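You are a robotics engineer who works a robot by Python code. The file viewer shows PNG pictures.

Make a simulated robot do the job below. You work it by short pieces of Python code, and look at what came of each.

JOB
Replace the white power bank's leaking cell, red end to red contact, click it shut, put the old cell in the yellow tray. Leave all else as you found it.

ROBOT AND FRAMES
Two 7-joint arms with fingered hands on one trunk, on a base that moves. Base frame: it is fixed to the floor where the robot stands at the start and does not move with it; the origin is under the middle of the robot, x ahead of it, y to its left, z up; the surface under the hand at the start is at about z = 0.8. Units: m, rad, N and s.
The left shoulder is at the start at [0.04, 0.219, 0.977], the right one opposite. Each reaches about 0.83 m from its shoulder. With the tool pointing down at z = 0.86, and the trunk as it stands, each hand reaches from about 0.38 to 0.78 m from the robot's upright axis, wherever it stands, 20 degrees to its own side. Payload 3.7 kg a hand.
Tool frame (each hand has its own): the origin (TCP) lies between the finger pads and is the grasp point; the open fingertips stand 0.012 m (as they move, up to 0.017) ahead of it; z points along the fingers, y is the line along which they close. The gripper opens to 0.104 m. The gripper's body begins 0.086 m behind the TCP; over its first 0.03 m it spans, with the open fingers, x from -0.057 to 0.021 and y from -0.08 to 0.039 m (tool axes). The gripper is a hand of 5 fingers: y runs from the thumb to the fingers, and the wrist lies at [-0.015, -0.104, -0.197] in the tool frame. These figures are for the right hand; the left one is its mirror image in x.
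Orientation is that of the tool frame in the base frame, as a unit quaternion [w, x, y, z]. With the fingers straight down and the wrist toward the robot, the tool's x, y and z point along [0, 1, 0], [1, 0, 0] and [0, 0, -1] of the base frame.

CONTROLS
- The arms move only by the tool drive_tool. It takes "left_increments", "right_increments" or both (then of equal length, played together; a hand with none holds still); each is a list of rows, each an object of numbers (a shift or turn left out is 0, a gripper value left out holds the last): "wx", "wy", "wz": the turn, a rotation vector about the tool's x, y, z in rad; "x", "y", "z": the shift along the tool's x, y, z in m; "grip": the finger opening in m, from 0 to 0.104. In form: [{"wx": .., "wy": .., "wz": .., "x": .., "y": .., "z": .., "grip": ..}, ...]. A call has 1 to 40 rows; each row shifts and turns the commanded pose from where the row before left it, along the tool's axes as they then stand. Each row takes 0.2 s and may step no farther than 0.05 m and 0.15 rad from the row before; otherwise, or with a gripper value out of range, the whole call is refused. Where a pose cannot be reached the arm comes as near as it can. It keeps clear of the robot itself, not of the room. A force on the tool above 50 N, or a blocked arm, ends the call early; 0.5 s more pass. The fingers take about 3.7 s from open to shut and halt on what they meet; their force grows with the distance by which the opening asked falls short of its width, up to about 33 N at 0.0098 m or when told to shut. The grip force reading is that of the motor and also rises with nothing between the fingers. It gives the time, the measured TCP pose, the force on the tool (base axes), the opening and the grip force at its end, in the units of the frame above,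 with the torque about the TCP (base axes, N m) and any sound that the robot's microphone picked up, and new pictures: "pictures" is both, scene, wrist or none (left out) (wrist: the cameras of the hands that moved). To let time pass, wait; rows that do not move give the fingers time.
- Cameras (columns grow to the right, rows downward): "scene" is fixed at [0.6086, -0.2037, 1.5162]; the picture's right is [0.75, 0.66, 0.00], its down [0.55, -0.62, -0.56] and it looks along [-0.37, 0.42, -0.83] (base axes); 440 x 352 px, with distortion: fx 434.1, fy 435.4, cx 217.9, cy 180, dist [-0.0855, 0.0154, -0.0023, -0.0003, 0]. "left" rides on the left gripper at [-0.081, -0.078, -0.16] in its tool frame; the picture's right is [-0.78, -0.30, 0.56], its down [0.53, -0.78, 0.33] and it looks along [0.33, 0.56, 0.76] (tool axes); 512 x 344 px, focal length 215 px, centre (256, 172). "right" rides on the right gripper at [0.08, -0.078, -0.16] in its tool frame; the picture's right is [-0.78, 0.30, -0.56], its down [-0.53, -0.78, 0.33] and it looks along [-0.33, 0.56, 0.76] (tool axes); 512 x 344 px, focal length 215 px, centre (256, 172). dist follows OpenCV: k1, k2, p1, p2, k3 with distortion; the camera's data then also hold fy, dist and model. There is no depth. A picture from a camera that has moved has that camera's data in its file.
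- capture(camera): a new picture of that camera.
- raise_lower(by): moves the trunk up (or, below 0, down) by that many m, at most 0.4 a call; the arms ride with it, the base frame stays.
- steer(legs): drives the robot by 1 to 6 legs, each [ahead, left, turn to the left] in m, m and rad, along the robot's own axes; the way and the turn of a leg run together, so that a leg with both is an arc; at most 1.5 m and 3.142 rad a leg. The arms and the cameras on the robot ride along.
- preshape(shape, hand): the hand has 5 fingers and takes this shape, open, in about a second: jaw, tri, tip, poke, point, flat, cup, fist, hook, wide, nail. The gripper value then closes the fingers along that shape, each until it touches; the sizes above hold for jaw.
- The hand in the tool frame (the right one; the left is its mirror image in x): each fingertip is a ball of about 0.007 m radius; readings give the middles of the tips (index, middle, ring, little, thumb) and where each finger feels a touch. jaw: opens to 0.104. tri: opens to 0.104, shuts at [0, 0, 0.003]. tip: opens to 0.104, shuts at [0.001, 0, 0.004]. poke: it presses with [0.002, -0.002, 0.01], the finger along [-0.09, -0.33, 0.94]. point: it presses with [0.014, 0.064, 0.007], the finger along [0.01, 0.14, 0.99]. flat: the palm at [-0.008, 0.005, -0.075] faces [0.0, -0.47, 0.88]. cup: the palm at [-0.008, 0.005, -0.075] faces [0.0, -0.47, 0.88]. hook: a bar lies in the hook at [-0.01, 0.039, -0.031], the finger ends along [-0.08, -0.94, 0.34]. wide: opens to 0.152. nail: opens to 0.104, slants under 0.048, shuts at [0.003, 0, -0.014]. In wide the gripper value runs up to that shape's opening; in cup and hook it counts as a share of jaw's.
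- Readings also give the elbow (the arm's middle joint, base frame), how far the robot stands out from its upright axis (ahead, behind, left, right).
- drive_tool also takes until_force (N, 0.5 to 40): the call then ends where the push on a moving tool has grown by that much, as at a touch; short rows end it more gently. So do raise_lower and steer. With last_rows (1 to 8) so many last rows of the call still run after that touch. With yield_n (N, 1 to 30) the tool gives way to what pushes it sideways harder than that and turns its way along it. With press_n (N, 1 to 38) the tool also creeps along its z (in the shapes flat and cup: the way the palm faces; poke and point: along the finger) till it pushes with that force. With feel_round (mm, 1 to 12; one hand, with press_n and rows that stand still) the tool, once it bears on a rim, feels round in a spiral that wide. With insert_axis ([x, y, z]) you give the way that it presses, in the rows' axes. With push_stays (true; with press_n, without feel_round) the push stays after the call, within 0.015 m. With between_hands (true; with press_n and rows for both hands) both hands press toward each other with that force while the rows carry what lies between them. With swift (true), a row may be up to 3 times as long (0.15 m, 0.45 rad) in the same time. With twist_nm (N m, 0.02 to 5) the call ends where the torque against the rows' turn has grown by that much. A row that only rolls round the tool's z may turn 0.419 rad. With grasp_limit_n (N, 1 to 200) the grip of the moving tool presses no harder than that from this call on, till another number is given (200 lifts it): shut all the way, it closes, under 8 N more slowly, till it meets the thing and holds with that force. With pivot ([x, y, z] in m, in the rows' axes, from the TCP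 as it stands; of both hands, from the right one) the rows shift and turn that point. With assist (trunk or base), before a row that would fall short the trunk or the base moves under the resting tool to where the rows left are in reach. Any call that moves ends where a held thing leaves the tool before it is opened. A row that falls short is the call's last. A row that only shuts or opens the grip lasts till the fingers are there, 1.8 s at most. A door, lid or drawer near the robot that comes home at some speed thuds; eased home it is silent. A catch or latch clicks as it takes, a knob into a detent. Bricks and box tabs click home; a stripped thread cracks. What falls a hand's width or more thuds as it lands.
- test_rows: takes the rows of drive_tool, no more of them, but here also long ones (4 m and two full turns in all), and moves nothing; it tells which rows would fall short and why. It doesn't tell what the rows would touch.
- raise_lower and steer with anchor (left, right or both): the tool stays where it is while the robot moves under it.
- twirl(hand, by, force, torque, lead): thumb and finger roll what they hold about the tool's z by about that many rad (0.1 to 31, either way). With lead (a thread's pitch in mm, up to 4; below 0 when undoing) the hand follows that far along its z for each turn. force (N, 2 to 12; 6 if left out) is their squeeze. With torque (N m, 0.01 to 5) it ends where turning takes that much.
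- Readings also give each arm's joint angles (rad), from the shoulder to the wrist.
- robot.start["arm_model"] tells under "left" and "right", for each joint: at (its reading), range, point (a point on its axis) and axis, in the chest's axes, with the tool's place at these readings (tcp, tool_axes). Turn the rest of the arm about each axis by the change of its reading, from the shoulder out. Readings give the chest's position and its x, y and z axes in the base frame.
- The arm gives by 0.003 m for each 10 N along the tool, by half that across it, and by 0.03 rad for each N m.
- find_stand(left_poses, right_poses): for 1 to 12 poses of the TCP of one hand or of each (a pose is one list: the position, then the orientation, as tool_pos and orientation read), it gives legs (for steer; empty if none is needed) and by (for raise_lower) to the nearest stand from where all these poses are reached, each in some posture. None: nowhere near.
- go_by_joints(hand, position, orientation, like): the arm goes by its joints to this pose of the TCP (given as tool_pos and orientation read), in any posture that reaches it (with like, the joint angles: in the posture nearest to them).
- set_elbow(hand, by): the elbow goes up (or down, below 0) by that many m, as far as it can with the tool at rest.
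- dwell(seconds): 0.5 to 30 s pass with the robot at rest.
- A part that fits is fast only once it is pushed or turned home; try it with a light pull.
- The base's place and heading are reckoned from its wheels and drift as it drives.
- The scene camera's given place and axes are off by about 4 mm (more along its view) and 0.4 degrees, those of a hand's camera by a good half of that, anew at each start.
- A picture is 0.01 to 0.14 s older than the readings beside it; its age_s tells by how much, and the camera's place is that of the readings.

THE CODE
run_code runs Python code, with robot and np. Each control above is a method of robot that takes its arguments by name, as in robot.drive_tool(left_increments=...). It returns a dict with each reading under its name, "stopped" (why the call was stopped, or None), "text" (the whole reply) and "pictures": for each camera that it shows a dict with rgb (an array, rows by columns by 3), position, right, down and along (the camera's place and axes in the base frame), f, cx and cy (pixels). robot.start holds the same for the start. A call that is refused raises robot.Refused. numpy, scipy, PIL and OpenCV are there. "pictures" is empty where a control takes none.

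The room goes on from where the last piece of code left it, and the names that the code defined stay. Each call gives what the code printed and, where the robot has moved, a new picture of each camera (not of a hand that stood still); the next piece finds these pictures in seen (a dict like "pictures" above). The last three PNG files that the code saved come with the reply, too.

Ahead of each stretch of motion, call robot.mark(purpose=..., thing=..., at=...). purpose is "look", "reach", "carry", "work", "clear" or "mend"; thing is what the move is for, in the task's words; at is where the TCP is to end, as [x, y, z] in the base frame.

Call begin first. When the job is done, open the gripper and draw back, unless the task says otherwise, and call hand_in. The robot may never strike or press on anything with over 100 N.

Request:
begin()

```text
The code runs in /workdir/runs/start0.
t: 0.0
left_tool_pos: [0.4045, 0.3568, 0.9237]
left_orientation: [0.001, 0.707, 0.708, 0.0]
left_wrist_force: [0.2, 0.0, 0.3]
left_moment: [-0.02, -0.01, 0.03]
left_gripper_width: 0.1034
left_grasp_force: 0.0
left_shape: jaw
left_fingertips: [[-0.0067, 0.0577, 0.0033], [0.0109, 0.0588, 0.0047], [0.0277, 0.06, 0.0001], [0.043, 0.0571, -0.0188], [-0.0002, -0.059, 0.0021]]
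left_joint angles: [0.88, 1.182, -0.15, 2.122, 1.292, -1.848, 0.588]
left_elbow: [0.152, 0.5112, 0.9139]
right_tool_pos: [0.4666, -0.0922, 1.0011]
right_orientation: [0.0, 0.707, 0.708, -0.002]
right_wrist_force: [0.5, 0.0, -0.1]
right_moment: [0.01, 0.05, -0.01]
right_gripper_width: 0.1038
right_grasp_force: 0.0
right_shape: jaw
right_fingertips: [[0.0058, 0.0572, 0.0033], [-0.0114, 0.0589, 0.0042], [-0.0287, 0.0588, 0.0004], [-0.0423, 0.0568, -0.0193], [-0.0001, -0.0594, 0.0018]]
right_joint angles: [1.822, 0.515, -1.115, 1.82, -1.854, 1.888, -1.96]
right_elbow: [0.3146, -0.3608, 1.0564]
trunk travel left (down, up): [-0.214, 0.257]
robot x, y, heading: [0.0018, 0.0017, -0.001]
stands out: [0.542, 0.432, 0.59, 0.43]
chest position: [0.0015, 0.001, 0.9763]
chest axes: [[1.0, 0.0, -0.001], [0.0, 1.0, -0.0012], [0.001, 0.0012, 1.0]]
at 0 s; pictures: scene, right, left
```

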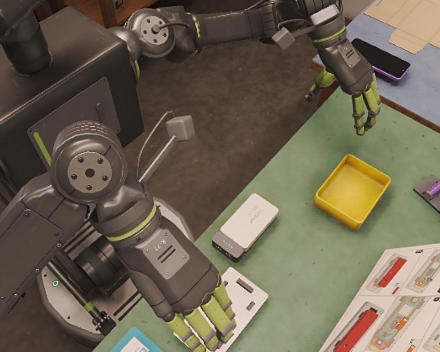

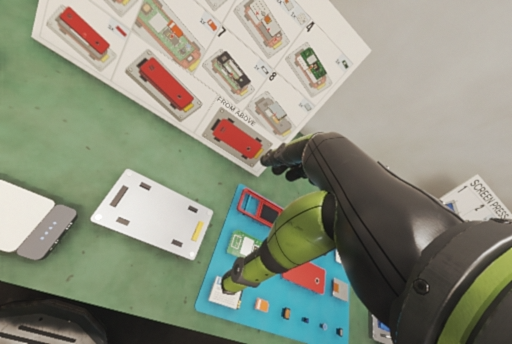

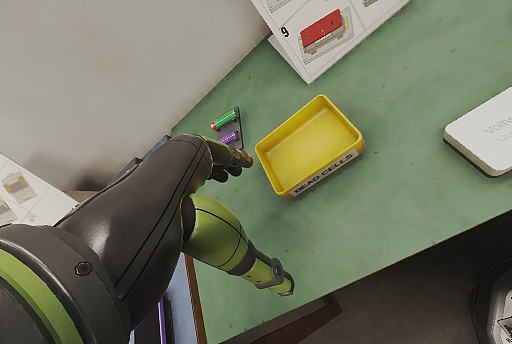

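```python
from PIL import Image
import cv2, json
P=robot.start['pictures']
for k,v in P.items():
    print(k,{a:b for a,b in v.items() if a!='rgb'}, v['rgb'].shape)
def up(rgb,name,s=3,box=None):
    im=Image.fromarray(rgb)
    if box: im=im.crop(box)
    im=im.resize((int(im.width*s),int(im.height*s)),Image.LANCZOS); im.save(name)
for k in P: up(P[k]['rgb'],k+'.png',3)
print(robot.start.keys())
print(robot.start['arm_model'])
```

```text
scene {'position': array([ 0.6086, -0.2037,  1.5162]), 'right': array([0.7478, 0.6639, 0.    ]), 'down': array([ 0.5509, -0.6205, -0.5581]), 'along': array([-0.3705,  0.4173, -0.8298]), 'f': 434.1, 'cx': 217.9, 'cy': 180.0, 'fy': 435.4, 'dist': array([-0.0855,  0.0154, -0.0023, -0.0003,  0.    ]), 'model': 'radial', 'age_s': 0.125} (352, 440, 3)
right {'position': array([ 0.3897, -0.0101,  1.1607]), 'right': array([ 0.2974, -0.7753,  0.5571]), 'down': array([-0.7767, -0.5358, -0.3311]), 'along': array([ 0.5553, -0.3343, -0.7615]), 'f': 214.6, 'cx': 256.0, 'cy': 172.0, 'age_s': 0.125} (344, 512, 3)
left {'position': array([0.328 , 0.2739, 1.0844]), 'right': array([-0.2952, -0.7768, -0.5563]), 'down': array([-0.7777,  0.5336, -0.3325]), 'along': array([ 0.5551,  0.3344, -0.7617]), 'f': 214.6, 'cx': 256.0, 'cy': 172.0, 'age_s': 0.099} (344, 512, 3)
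dict_keys(['stopped', 'text', 't', 'left_tool_pos', 'left_orientation', 'left_wrist_force', 'left_moment', 'left_gripper_width', 'left_grasp_force', 'left_shape', 'left_fingertips', 'left_joint angles', 'left_elbow', 'right_tool_pos', 'right_orientation', 'right_wrist_force', 'right_moment', 'right_gripper_width', 'right_grasp_force', 'right_shape', 'right_fingertips', 'right_joint angles', 'right_elbow', 'trunk travel left (down, up)', 'robot x, y, heading', 'stands out', 'chest position', 'chest axes', 'pictures', 'arm_model'])
{'left': {'at': [0.87982, 1.18141, -0.15045, 2.12215, 1.29172, -1.84813, 0.58748], 'range': [[-1.15192, 2.96706], [-0.40143, 2.56563], [-2.56563, 2.56563], [0.03491, 2.51327], [-2.86234, 2.86234], [-2.00713, 2.00713], [-3.00197, 3.00197]], 'point': [[0.039, 0.1495, 0.0008], [0.039, 0.218, 0.0009], [0.0669, 0.306, -0.022], [0.1466, 0.5104, -0.0619], [0.2037, 0.4755, 0.0067], [0.2981, 0.3692, 0.1461], [0.3312, 0.3692, 0.1022]], 'axis': [[0.0, -1.0, -0.0012], [0.6366, -0.0009, 0.7712], [-0.2928, -0.9254, 0.2406], [0.61, -0.3745, -0.6983], [-0.4738, 0.5339, -0.7003], [-0.4424, -0.8319, -0.3349], [-0.6025, -0.0009, 0.7981]], 'slides': [False, False, False, False, False, False, False], 'tcp': [0.4027, 0.3544, -0.0511], 'tool_axes': [[0.0, 1.0, 0.0011], [1.0, 0.0, 0.0009], [0.0009, 0.0011, -1.0]]}, 'right': {'at': [1.82282, 0.514, -1.11509, 1.82038, -1.85371, 1.88827, -1.96], 'range': [[-1.15192, 2.96706], [-0.40143, 2.56563], [-2.56563, 2.56563], [0.03491, 2.51327], [-2.86234, 2.86234], [-2.00713, 2.00713], [-3.00197, 3.00197]], 'point': [[0.039, -0.1518, 0.0004], [0.039, -0.2203, 0.0004], [0.1193, -0.2671, 0.0211], [0.3128, -0.3607, 0.0801], [0.34, -0.2841, 0.1307], [0.3598, -0.1092, 0.2238], [0.3929, -0.1091, 0.1799]], 'axis': [[0.0, -1.0, -0.0012],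 [0.2504, 0.0012, -0.9681], [0.843, -0.492, 0.2174], [-0.4343, -0.3842, 0.8147], [0.0993, 0.8785, 0.4673], [-0.7384, 0.3798, -0.5573], [0.6027, 0.0009, -0.798]], 'slides': [False, False, False, False, False, False, False], 'tcp': [0.4644, -0.094, 0.0266], 'tool_axes': [[-0.0003, 1.0, 0.0009], [1.0, 0.0003, 0.0011], [0.0011, 0.0009, -1.0]]}}
at 0 s; pictures: scene.png, right.png, left.png
```

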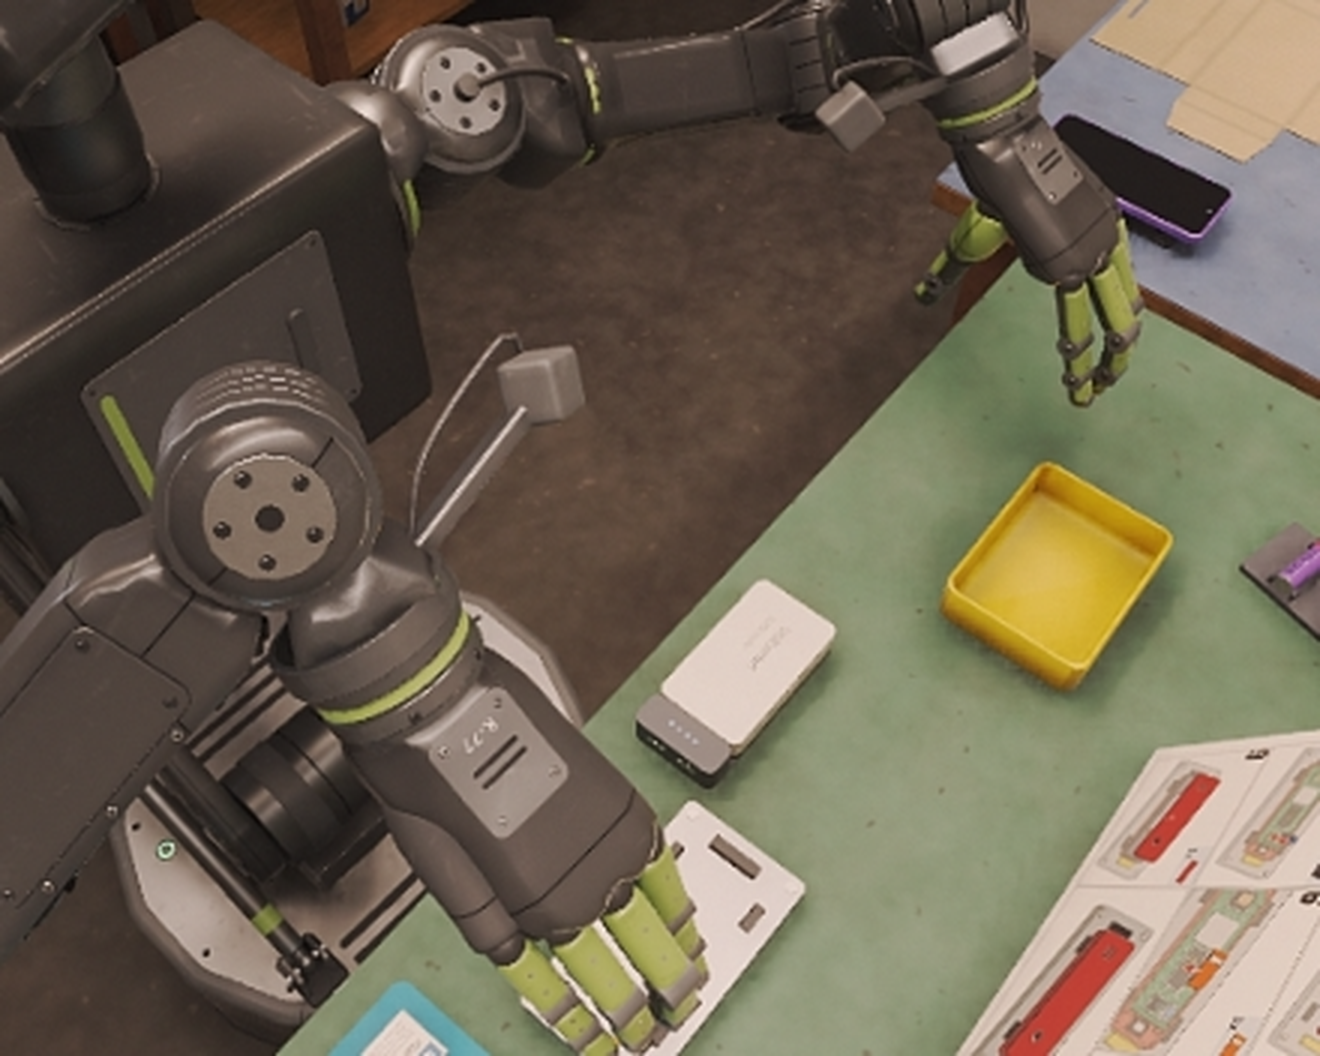

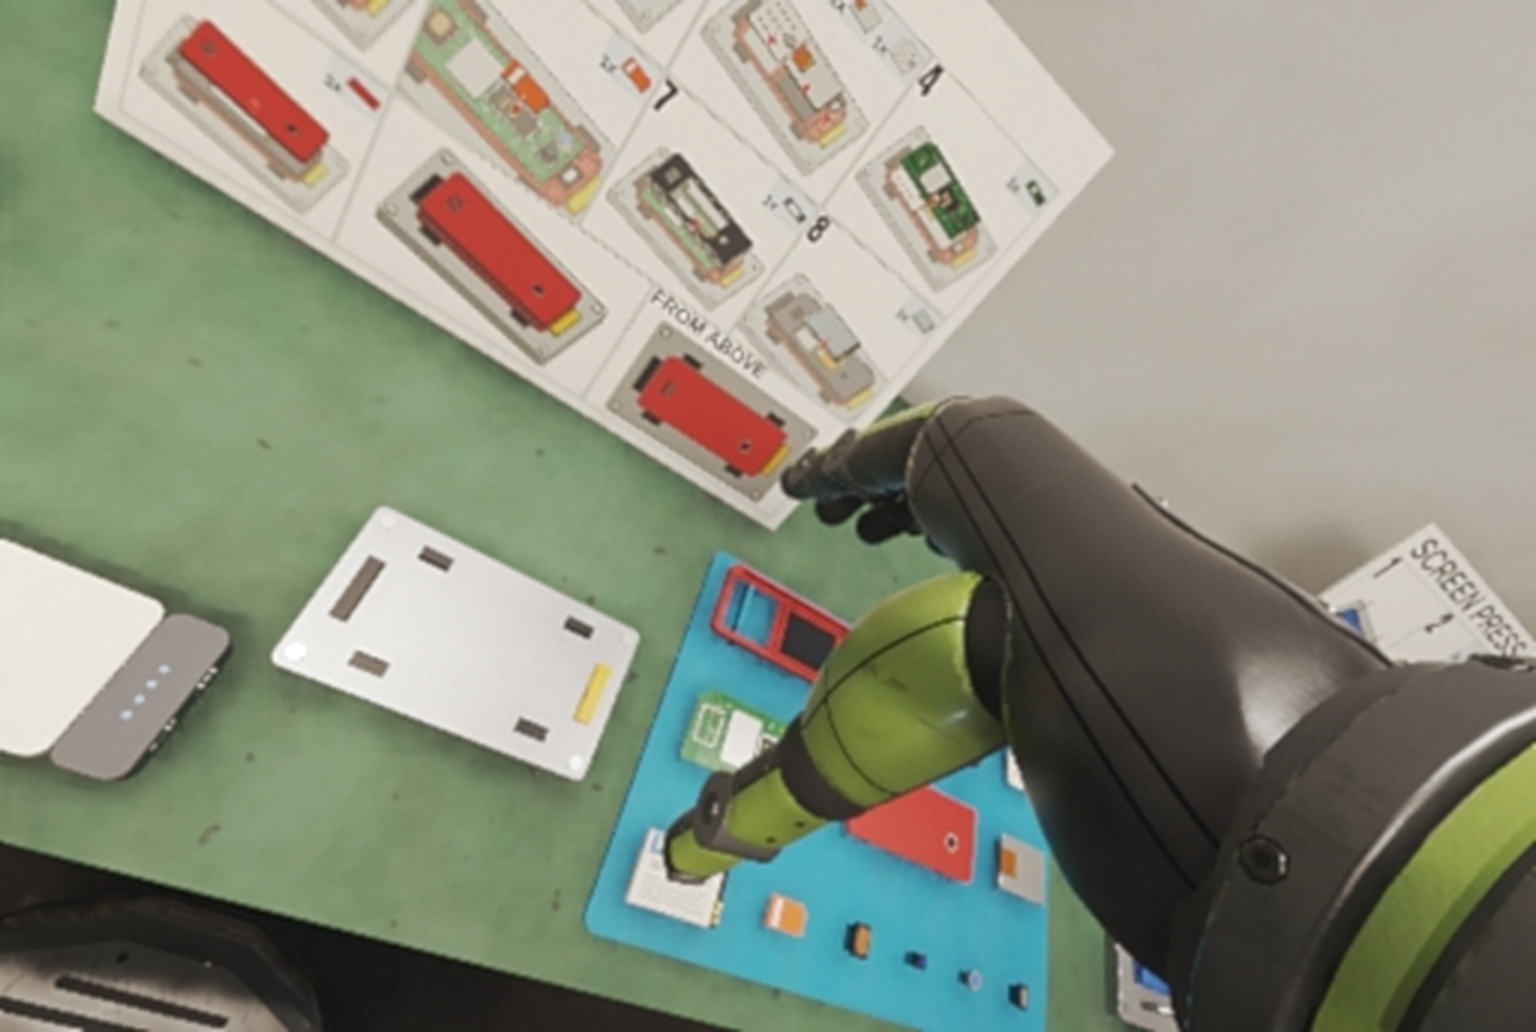

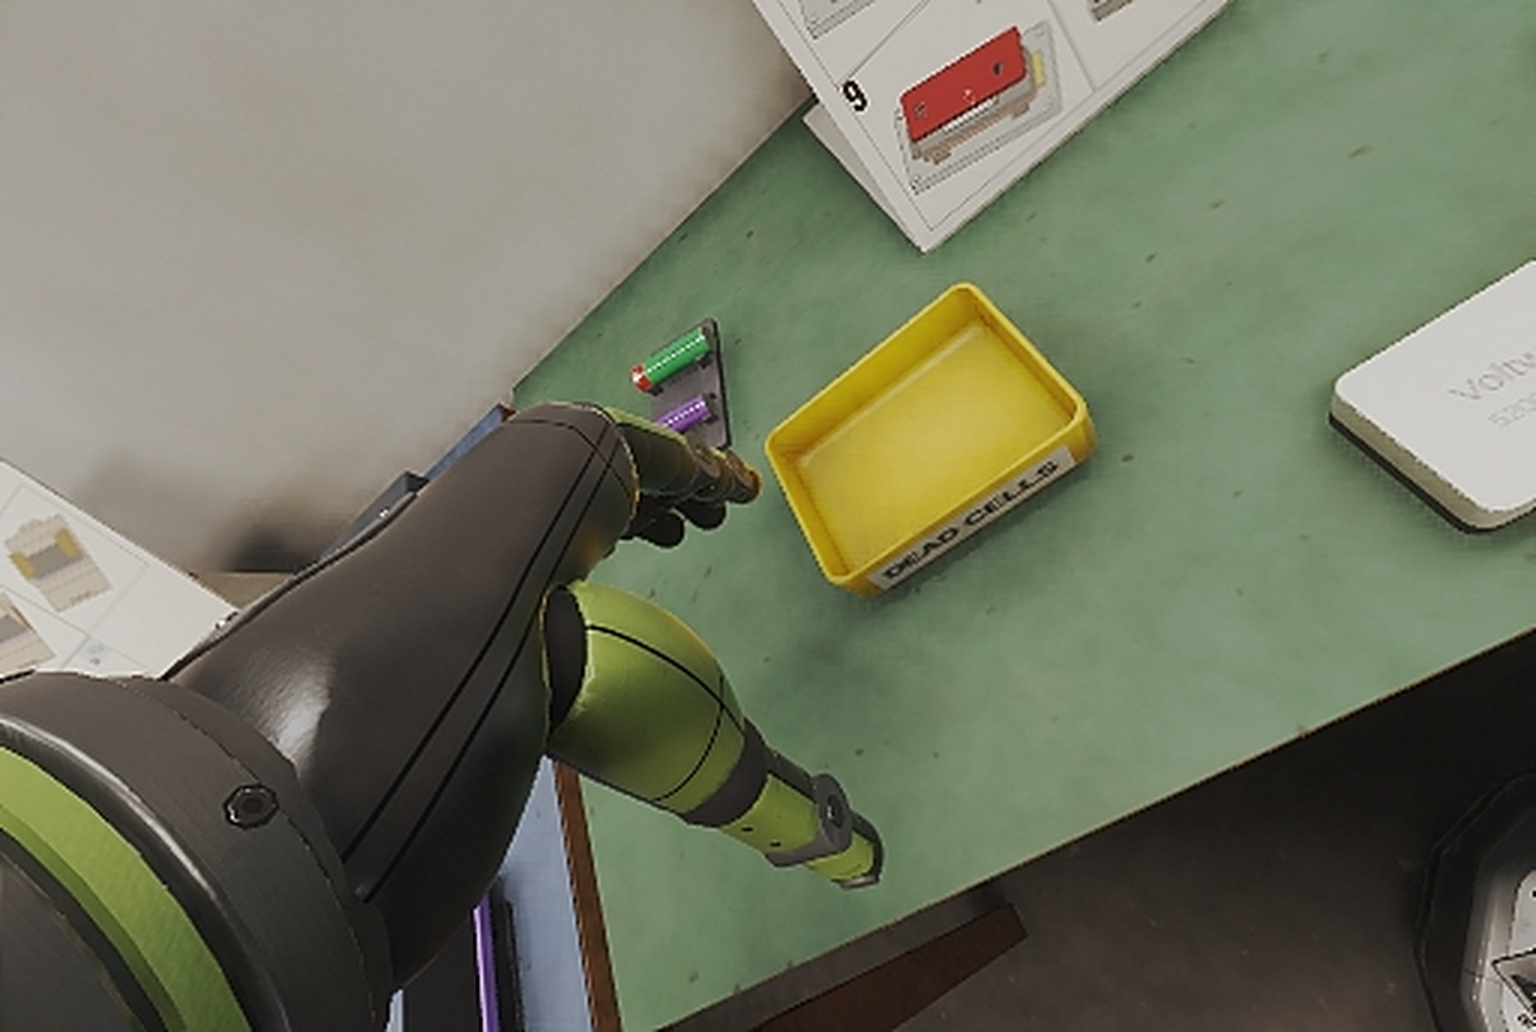

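```python
from scipy.spatial.transform import Rotation as Rot
def ray(c,u,v):
    if 'dist' in c:
        K=np.array([[c['f'],0,c['cx']],[0,c.get('fy',c['f']),c['cy']],[0,0,1]])
        x,y=cv2.undistortPoints(np.array([[[u,v]]],float),K,np.array(c['dist']))[0,0]
    else: x,y=(u-c['cx'])/c['f'],(v-c['cy'])/c['f']
    d=x*np.array(c['right'])+y*np.array(c['down'])+np.array(c['along'])
    return np.array(c['position']),d/np.linalg.norm(d)
def onz(c,u,v,z):
    o,d=ray(c,u,v); return o+d*(z-o[2])/d[2]
def proj(c,p):
    q=np.array(p,float)-c['position']; x,y,z=q@c['right'],q@c['down'],q@c['along']
    x/=z;y/=z
    if 'dist' in c:
        k1,k2,p1,p2,k3=c['dist']; r2=x*x+y*y; k=1+k1*r2+k2*r2*r2+k3*r2**3
        x,y=x*k+2*p1*x*y+p2*(r2+2*x*x),y*k+p1*(r2+2*y*y)+2*p2*x*y
    return np.array([c['f']*x+c['cx'],c.get('fy',c['f'])*y+c['cy']])
def tri(*obs):
    A=np.zeros((3,3));b=np.zeros(3);R=[]
    for c,u,v in obs:
        o,d=ray(c,u,v);M=np.eye(3)-np.outer(d,d);A+=M;b+=M@o;R.append((o,M))
    p=np.linalg.solve(A,b); return p,[np.linalg.norm(M@(p-o)) for o,M in R]
def avg(cam,n=8):
    L=[robot.capture(camera=cam)['pictures'][cam] for i in range(n)]
    c=dict(L[-1]); c['rgb']=np.mean([l['rgb'].astype(float) for l in L],0).round().astype(np.uint8); return c
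from PIL import ImageDraw
def zoom(c,box,name,s=8,pts=None,step=10,gamma=1.0):
    a=c['rgb']
    if gamma!=1: a=(255*(a/255.)**gamma).astype(np.uint8)
    im=Image.fromarray(a).crop(box); im=im.resize((im.width*s,im.height*s),Image.BICUBIC)
    d=ImageDraw.Draw(im)
    for u in range((box[0]//step+1)*step,box[2],step):
        X=(u-box[0]+.5)*s; d.line([X,0,X,8],fill='red'); d.text((X+2,8),str(u),fill='red')
    for v in range((box[1]//step+1)*step,box[3],step):
        Y=(v-box[1]+.5)*s; d.line([0,Y,8,Y],fill='red'); d.text((10,Y-5),str(v),fill='red')
    if pts is not None:
        for p in pts:
            u,v=proj(c,p); X,Y=(u-box[0]+.5)*s,(v-box[1]+.5)*s; d.ellipse([X-2,Y-2,X+2,Y+2],fill='cyan')
    im.save(name)
np.set_printoptions(precision=4,suppress=True)
S0=avg('scene');L0=avg('left');R0=avg('right')
zoom(S0,(200,180,300,275),'a.png',12)
zoom(L0,(190,90,270,170),'b.png',12)
zoom(R0,(0,165,100,275),'c.png',10)
```

```text
at 0 s; pictures: a.png, b.png, c.png
```

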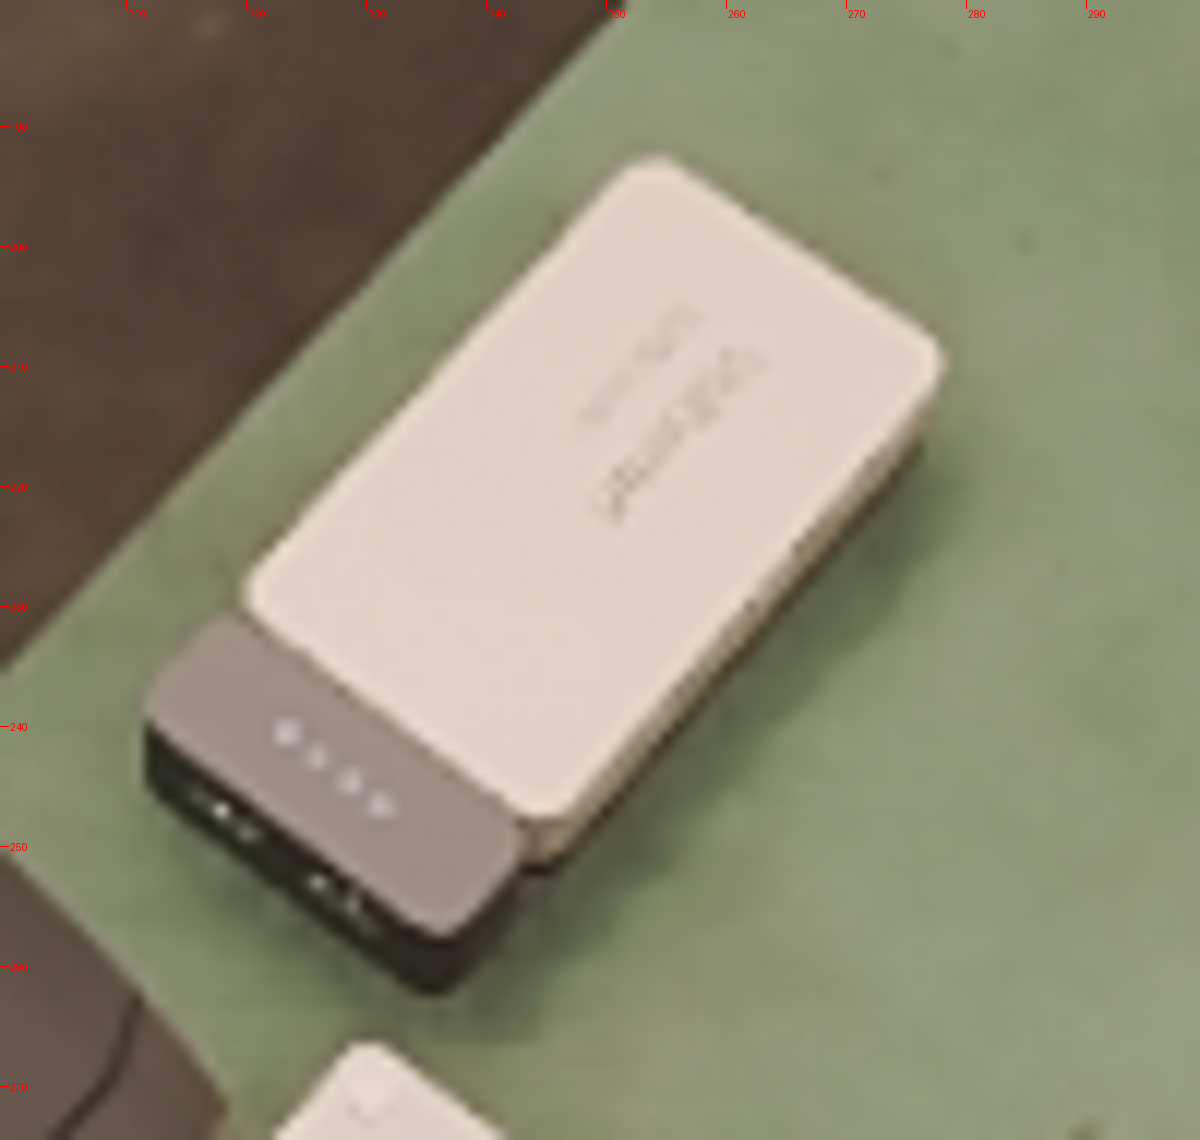

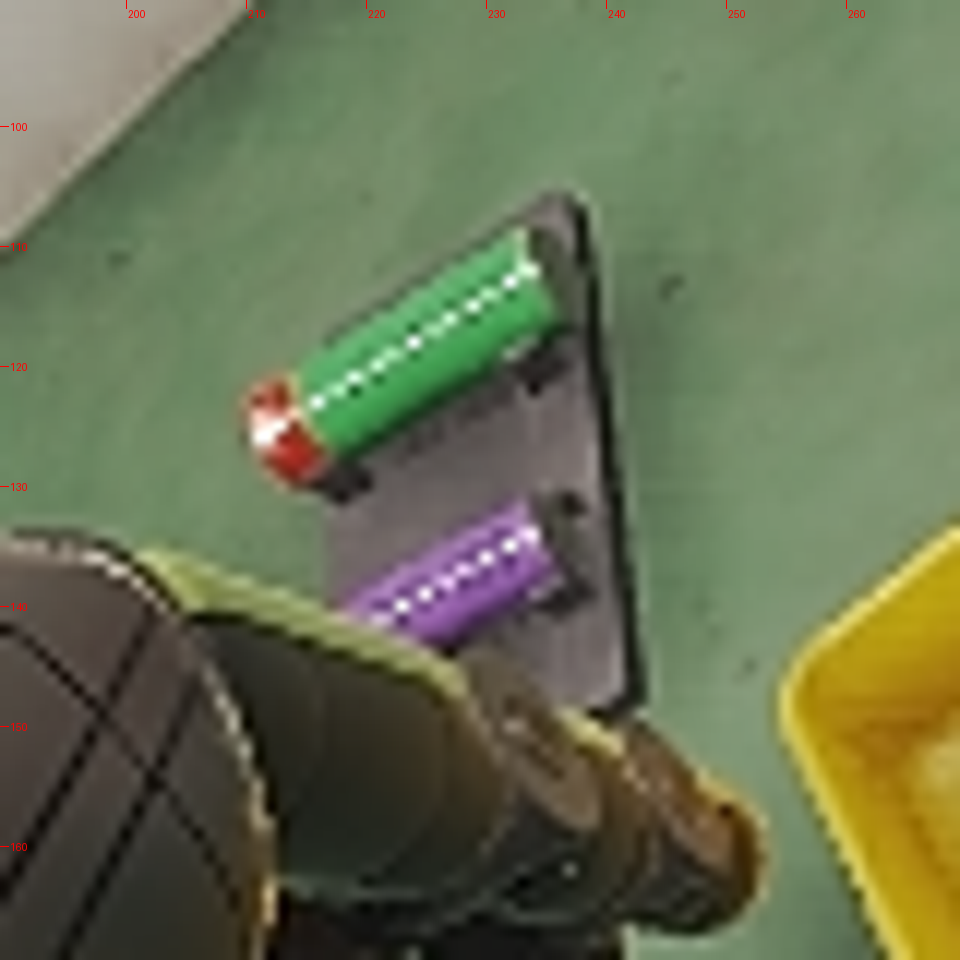

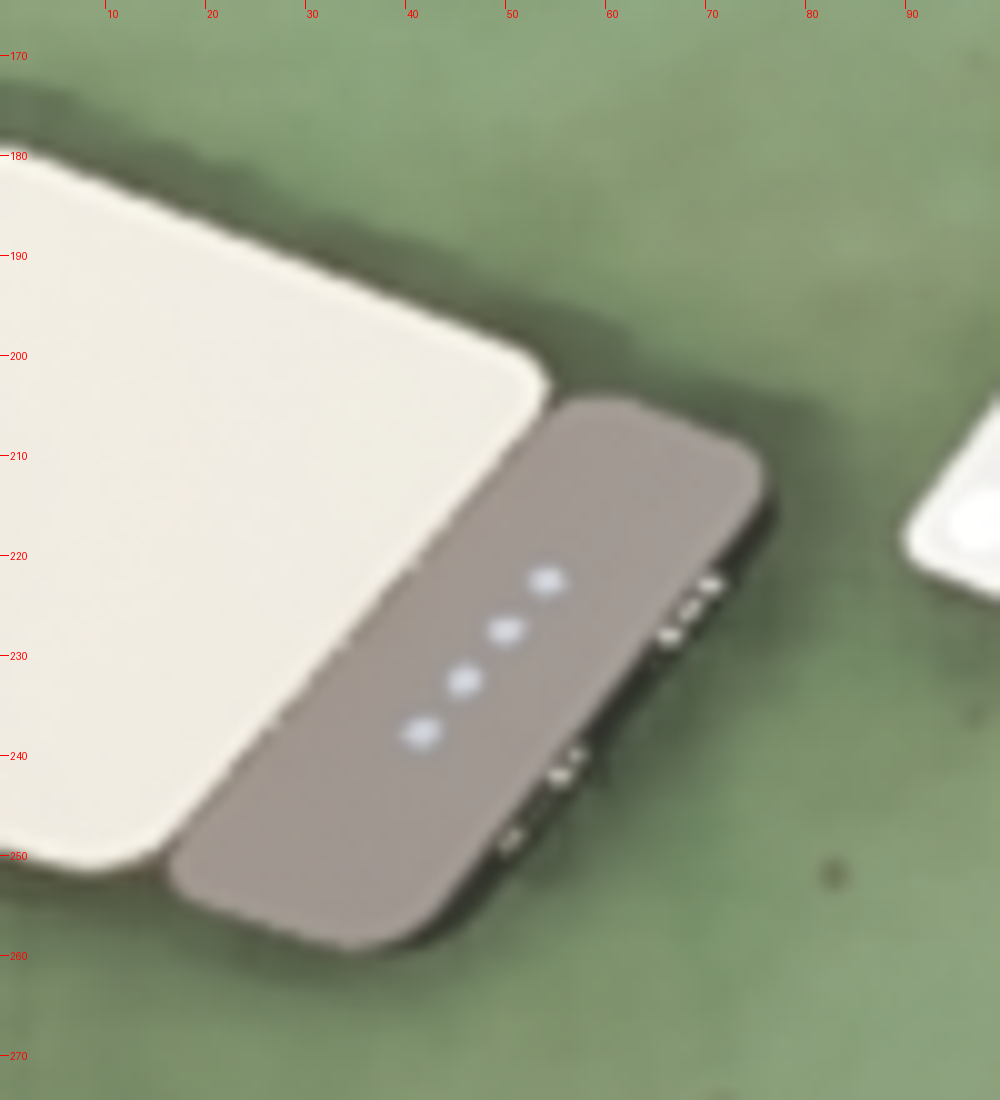

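```python
zoom(L0,(430,75,512,190),'a.png',10,gamma=0.7)
zoom(S0,(400,160,440,225),'b.png',14)
# LEDs
for s,r in [((223.4,240.6),(41.5,237.7)),((231.3,246.6),(54.1,222.5))]:
    print(tri((S0,*s),(R0,*r)))
# plate corner
print('plate',tri((S0,230,266.4),(R0,90,219)))
print('plate2',tri((S0,804/3-.33,886/3-.33),(R0,382/3-.33,507/3-.33)))
print('tray',tri((S0,1046/3,465/3),(L0,838/3,583/3)),tri((S0,1170/3,535/3),(L0,768/3,440/3)),tri((S0,1080/3,672/3),(L0,965/3,285/3)),tri((S0,948/3,585/3),(L0,1087/3,408/3)))
print('lid',tri((S0,254,192.5),(L0,1490/3,513/3)),tri((S0,278,209.5),(L0,1335/3,383/3)))
```

```text
(array([0.394 , 0.0537, 0.8295]), [np.float64(0.0008529807615166558), np.float64(0.0008529807615166714)])
(array([0.4118, 0.0544, 0.8293]), [np.float64(0.0010092887209872598), np.float64(0.0010092887209872323)])
plate (array([0.4312, 0.0291, 0.8177]), [np.float64(0.0011454483554135823), np.float64(0.0011454483554135223)])
plate2 (array([0.5112, 0.0325, 0.8175]), [np.float64(0.001561986324875208), np.float64(0.0015619863248751754)])
tray (array([0.4584, 0.3631, 0.8287]), [np.float64(0.00217120809934481), np.float64(0.002171208099345036)]) (array([0.5502, 0.3655, 0.8337]), [np.float64(0.0027183091115172706), np.float64(0.002718309111517288)]) (array([0.5584, 0.2425, 0.83  ]), [np.float64(0.002588803028452284), np.float64(0.0025888030284522048)]) (array([0.464, 0.237, 0.834]), [np.float64(0.0019217691621867597), np.float64(0.0019217691621865585)])
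lid (array([0.3698, 0.1706, 0.8214]), [np.float64(0.0016414823431571495), np.float64(0.0016414823431571883)]) (array([0.427 , 0.171 , 0.8227]), [np.float64(0.0020966479925314764), np.float64(0.002096647992531439)])
at 0 s; pictures: a.png, b.png
```

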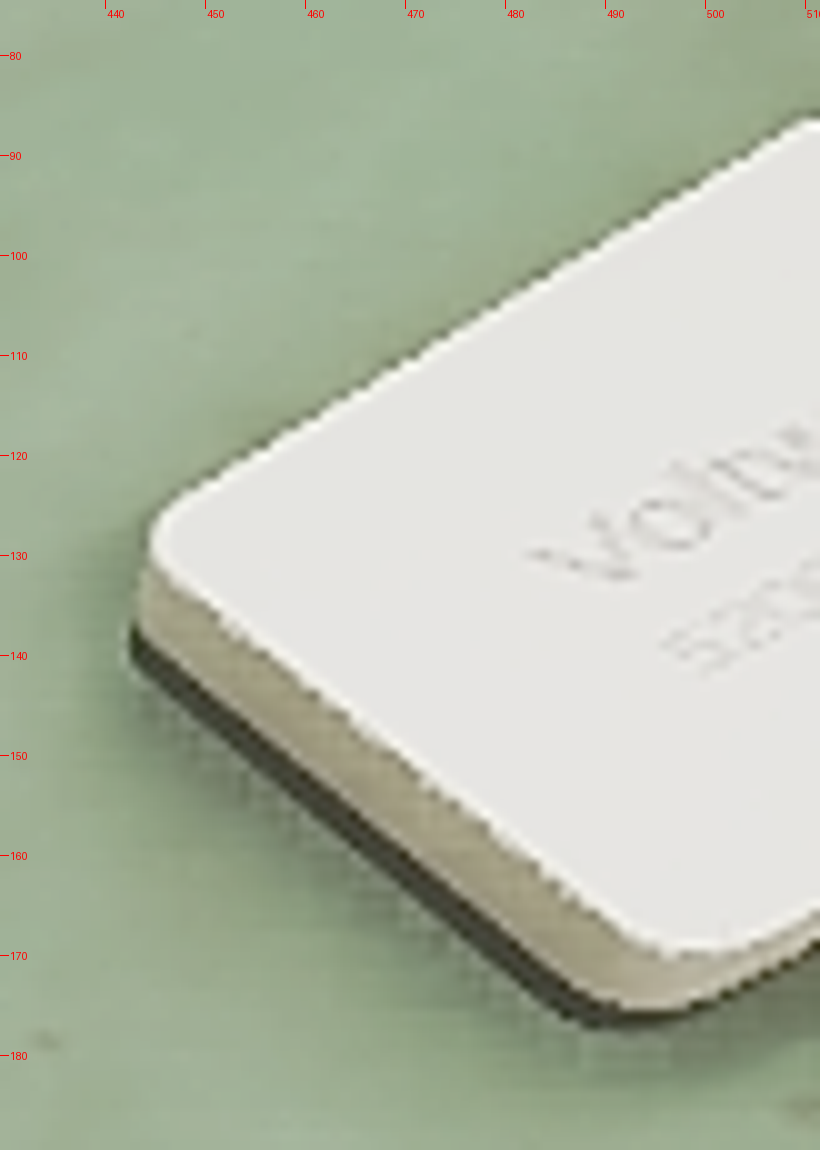

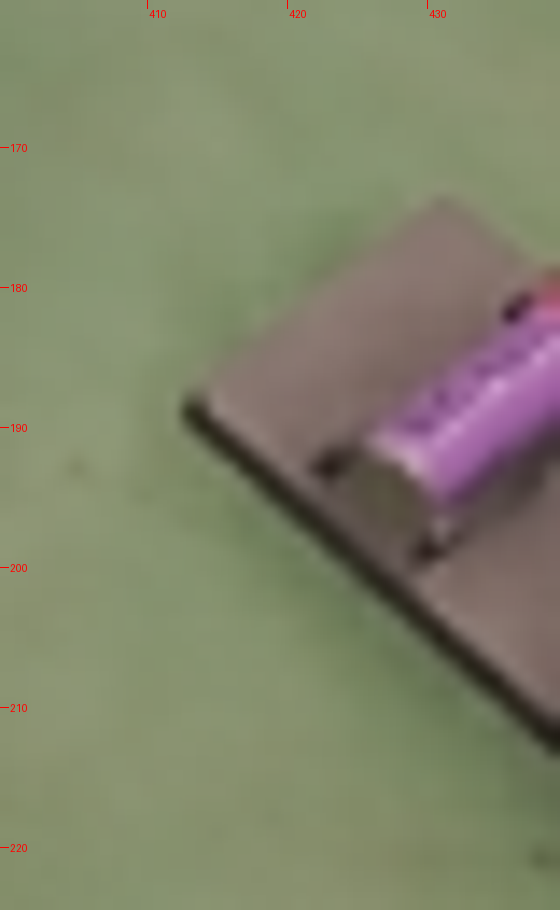

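```python
from scipy.spatial.transform import Slerp
ST=dict(robot.start)
def upd(r):
    for k,v in r.items():
        if k!='pictures': ST[k]=v
    return r
def q2R(q): return Rot.from_quat([q[1],q[2],q[3],q[0]]).as_matrix()
def R2q(R):
    q=Rot.from_matrix(R).as_quat(); return [q[3],q[0],q[1],q[2]]
def pose(h): return np.array(ST[h+'_tool_pos'],float),q2R(ST[h+'_orientation'])
RD=np.array([[0,1,0],[1,0,0],[0,0,-1.]]).T
def Rz(a): return Rot.from_euler('z',a,degrees=True).as_matrix()
def Rx(a): return Rot.from_euler('x',a,degrees=True).as_matrix()
def Ry(a): return Rot.from_euler('y',a,degrees=True).as_matrix()
def path(start,wps,ds=0.03,da=0.12,n=None,smooth=True):
    # list of poses through waypoints, eased at both ends
    Ps=[start]+list(wps)
    c=[0]
    for a,b in zip(Ps[:-1],Ps[1:]):
        c.append(c[-1]+max(np.linalg.norm(np.array(b[0])-a[0])/ds,Rot.from_matrix(a[1].T@b[1]).magnitude()/da,1e-6))
    N=n or max(1,int(np.ceil(c[-1]*(1.2 if smooth else 1))))
    t=np.arange(1,N+1)/N
    if smooth and N>3:
        w=np.minimum(1,np.minimum(np.arange(1,N+1),np.arange(N,0,-1))/2.5); t=np.cumsum(w)/w.sum()
    t=np.clip(t*c[-1],0,c[-1])
    sl=Slerp(c,Rot.from_matrix([p[1] for p in Ps])); A=np.array([p[0] for p in Ps],float)
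    return [(np.array([np.interp(x,c,A[:,i]) for i in range(3)]),sl(x).as_matrix()) for x in t]
def torows(start,poses,grip=None):
    rows=[];p0,R0_=start
    for i,(p,R) in enumerate(poses):
        d=R0_.T@(p-p0); w=Rot.from_matrix(R0_.T@R).as_rotvec()
        r=dict(x=d[0],y=d[1],z=d[2],wx=w[0],wy=w[1],wz=w[2]); r={k:float(v) for k,v in r.items()}
        if grip is not None: r['grip']=float(grip)
        rows.append(r); p0,R0_=p,R
    return rows
def rows_to(h,wps,grip=None,**k):
    s=pose(h); return torows(s,path(s,wps,**k),grip)
def show(r,hs=('left','right')):
    print('t',r.get('t'),'stopped',r.get('stopped'))
    for l in r['text'].split('\n'):
        if l.startswith(('chest','stands','robot x','t:')): continue
        if l.startswith('left') and 'left' not in hs: continue
        if l.startswith('right') and 'right' not in hs: continue
        print(l)
for z in (0.822,0.826,0.83):
    print(z,'S',[onz(S0,u,v,z)[:2] for u,v in [(221,226.5),(251,194),(257,193.5),(276.5,206.7),(277,212.3),(247.3,246.3),(242,247),(222,231.8)]])
    print(z,'L',[onz(L0,u,v,z)[:2] for u,v in [(450,123),(508,87.3),(450,134.3),(491,167.4),(510,166.3)]])
    print(z,'R',[onz(R0,u,v,z)[:2] for u,v in [(4,180),(50,198.7),(53.5,206),(17,247.5),(0,250),(75.5,214),(43,255.5)]])
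for yaw in (45,60,75,90):
  for tilt in (20,30):
    R=Rz(yaw)@RD@Rx(-tilt)
    tip=np.array([0.403,0.053,0.826]); p=tip-R@np.array([0.002,-0.002,0.01])
    r=robot.test_rows(right_increments=rows_to('right',[(p+[0,0,0.06],R),(p,R)]))
    print(yaw,tilt,R[:,2],'cam',p+R@[0.08,-0.078,-0.16],'wrist',p+R@[-0.015,-0.104,-0.197],r['text'])
print(robot.test_rows(left_increments=rows_to('left',[([0.40,0.12,0.9],RD),([0.40,0.12,0.815],RD)]))['text'])
```

```text
0.822 S [array([0.3696, 0.0739]), array([0.3665, 0.1631]), array([0.3743, 0.1715]), array([0.4195, 0.173 ]), array([0.4274, 0.1642]), array([0.4299, 0.0752]), array([0.4238, 0.068 ]), array([0.378 , 0.0671])]
0.822 L [array([0.4308, 0.1658]), array([0.4334, 0.1127]), array([0.4204, 0.1735]), array([0.3758, 0.1724]), array([0.3701, 0.1625])]
0.822 R [array([0.4317, 0.1218]), array([0.4336, 0.0768]), array([0.428 , 0.0689]), array([0.3786, 0.0669]), array([0.3718, 0.0766]), array([0.4298, 0.0456]), array([0.3798, 0.0431])]
0.826 S [array([0.371 , 0.0723]), array([0.3679, 0.161 ]), array([0.3756, 0.1694]), array([0.4206, 0.1709]), array([0.4284, 0.162 ]), array([0.431 , 0.0736]), array([0.4249, 0.0664]), array([0.3793, 0.0655])]
0.826 L [array([0.4293, 0.1675]), array([0.4317, 0.1152]), array([0.419, 0.175]), array([0.3751, 0.1739]), array([0.3694, 0.1642])]
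0.826 R [array([0.4312, 0.1202]), array([0.433 , 0.0758]), array([0.4276, 0.0679]), array([0.3787, 0.066 ]), array([0.372 , 0.0756]), array([0.4293, 0.0449]), array([0.3799, 0.0425])]
0.83 S [array([0.3724, 0.0707]), array([0.3693, 0.1589]), array([0.377 , 0.1672]), array([0.4216, 0.1687]), array([0.4295, 0.1599]), array([0.432 , 0.0719]), array([0.426 , 0.0648]), array([0.3807, 0.0639])]
0.83 L [array([0.4277, 0.1691]), array([0.4301, 0.1177]), array([0.4176, 0.1765]), array([0.3744, 0.1755]), array([0.3688, 0.1659])]
0.83 R [array([0.4307, 0.1187]), array([0.4325, 0.0748]), array([0.4271, 0.067 ]), array([0.3788, 0.0651]), array([0.3722, 0.0745]), array([0.4288, 0.0443]), array([0.3801, 0.0419])]
45 20 [ 0.2418  0.2418 -0.9397] cam [0.2562 0.0165 0.9598] wrist [ 0.2972 -0.0769  0.9856] every row is in reach
right fingertips at the last pose, as now bent (base frame): [[0.438, 0.094, 0.855], [0.451, 0.083, 0.855], [0.462, 0.07, 0.859], [0.466, 0.053, 0.876], [0.364, 0.012, 0.816]]
45 30 [ 0.3536  0.3536 -0.866 ] cam [0.2412 0.0015 0.9352] wrist [ 0.2794 -0.0947  0.9543] every row is in reach
right fingertips at the last pose, as now bent (base frame): [[0.434, 0.09, 0.864], [0.447, 0.079, 0.864], [0.457, 0.065, 0.867], [0.46, 0.047, 0.883], [0.366, 0.014, 0.806]]
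60 20 [ 0.171   0.2962 -0.9397] cam [ 0.2707 -0.0202  0.9598] wrist [ 0.3344 -0.0998  0.9856] every row is in reach
right fingertips at the last pose, as now bent (base frame): [[0.426, 0.102, 0.855], [0.441, 0.094, 0.855], [0.455, 0.084, 0.859], [0.464, 0.07, 0.876], [0.376, 0.003, 0.816]]
60 30 [ 0.25   0.433 -0.866] cam [ 0.26   -0.0386  0.9352] wrist [ 0.3218 -0.1216  0.9543] every row is in reach
right fingertips at the last pose, as now bent (base frame): [[0.423, 0.097, 0.864], [0.438, 0.089, 0.864], [0.452, 0.079, 0.867], [0.459, 0.062, 0.883], [0.377, 0.006, 0.806]]
75 20 [ 0.0885  0.3304 -0.9397] cam [ 0.2941 -0.052   0.9598] wrist [ 0.3763 -0.1124  0.9856] every row is in reach
right fingertips at the last pose, as now bent (base frame): [[0.413, 0.106, 0.855], [0.43, 0.103, 0.855], [0.446, 0.097, 0.858], [0.458, 0.085, 0.876], [0.39, -0.002, 0.816]]
75 30 [ 0.1294  0.483  -0.866 ] cam [ 0.2886 -0.0725  0.9352] wrist [ 0.3698 -0.1367  0.9543] every row is in reach
right fingertips at the last pose, as now bent (base frame): [[0.411, 0.101, 0.864], [0.428, 0.098, 0.864], [0.444, 0.091, 0.867], [0.455, 0.076, 0.883], [0.391, 0.001, 0.806]]
90 20 [ 0.      0.342  -0.9397] cam [ 0.325  -0.0766  0.9598] wrist [ 0.42   -0.1136  0.9856] right hand would fall short: row 13, 14, 15, 16 (row 13: joint 7 at its end (1 is at the shoulder); short by 0.003 m and 0.035 rad; another posture of the arm reaches the last pose; with assist the robot looks for a place from which the rows are in reach)
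right fingertips at the last pose, as now bent (base frame): [[0.398, 0.107, 0.855], [0.415, 0.108, 0.855], [0.432, 0.107, 0.859], [0.447, 0.098, 0.876], [0.405, -0.003, 0.816]]
90 30 [ 0.     0.5   -0.866] cam [ 0.325  -0.0978  0.9352] wrist [ 0.42   -0.1388  0.9543] right hand would fall short: row 13, 14, 15, 16 (row 13: joint 7 at its end (1 is at the shoulder); short by 0.004 m and 0.052 rad; another posture of the arm reaches the last pose; with assist the robot looks for a place from which the rows are in reach)
right fingertips at the last pose, as now bent (base frame): [[0.398, 0.102, 0.864], [0.415, 0.103, 0.864], [0.432, 0.101, 0.868], [0.447, 0.09, 0.883], [0.404, 0.0, 0.806]]
every row is in reach
left fingertips at the last pose, as now bent (base frame): [[0.456, 0.113, 0.813], [0.458, 0.13, 0.812], [0.459, 0.147, 0.816], [0.456, 0.162, 0.835], [0.34, 0.119, 0.814]]
at 0 s; pictures: scene
```

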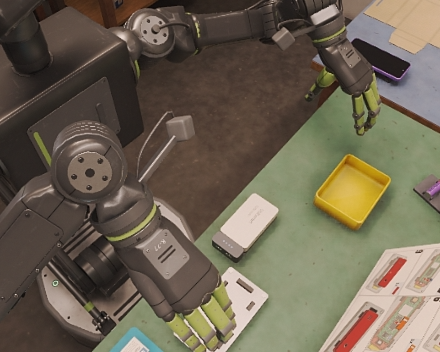

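```python
YAW=2.4
RL=Rz(YAW)@RD
RR=Rz(68)@RD@Rx(-28)
POKE=np.array([0.002,-0.002,0.01])
pr=np.array([0.4035,0.0545,0.826])-RR@POKE
pl=np.array([0.401,0.117,0.875])
robot.mark(purpose='reach',thing="white power bank's cover",at=[0.401,0.117,0.821])
upd(robot.preshape(shape='poke',hand='right'))
r=upd(robot.preshape(shape='tri',hand='left'))
N=15
rr=rows_to('right',[(pr+[0,0,0.03],RR)],n=N)
rl=rows_to('left',[(pl+[0,0.05,0.03],RL),(pl,RL)],grip=0.082,n=N)
r=upd(robot.drive_tool(left_increments=rl,right_increments=rr)); show(r)
S1=avg('scene');L1=avg('left');R1=avg('right')
up(S1['rgb'],'a.png',3);up(L1['rgb'],'b.png',3);up(R1['rgb'],'c.png',3)
```

```text
t 6.6 stopped None
left_tool_pos: [0.4, 0.1167, 0.876]
left_orientation: [-0.001, 0.693, 0.721, -0.002]
left_wrist_force: [0.4, 0.3, 0.3]
left_moment: [0.07, -0.01, -0.03]
left_gripper_width: 0.0812
left_grasp_force: 0.1
left_shape: tri
left_fingertips: [[-0.008, 0.0481, 0.0036], [0.0084, 0.048, 0.0039], [0.0245, -0.0077, -0.055], [0.0366, -0.0077, -0.0618], [0.0, -0.0495, 0.0028]]
left_joint angles: [1.696, 0.723, -1.312, 2.295, 1.216, -1.77, 1.522]
left_elbow: [0.2891, 0.413, 1.0142]
right_tool_pos: [0.4039, 0.0495, 0.8662]
right_orientation: [0.047, 0.185, 0.952, 0.24]
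right_wrist_force: [0.4, 0.5, 0.0]
right_moment: [-0.01, 0.01, 0.02]
right_gripper_width: 0.0002
right_grasp_force: 0.1
right_shape: poke
right_fingertips: [[0.0021, 0.0011, 0.0031], [-0.0094, -0.0041, -0.047], [-0.0252, -0.0067, -0.055], [-0.0362, -0.009, -0.0627], [0.0065, -0.0025, -0.0406]]
right_joint angles: [1.292, 0.682, -1.203, 2.171, -1.988, 0.745, -2.782]
right_elbow: [0.2894, -0.4047, 0.9141]
left joints allow a turn about the tool's z of: [4.189, -2.094]
right joints allow a turn about the tool's z of: [5.934, 0.0]
trunk travel left (down, up): [-0.214, 0.257]
at 7 s; pictures: scene, right, left, a.png, b.png, c.png
```

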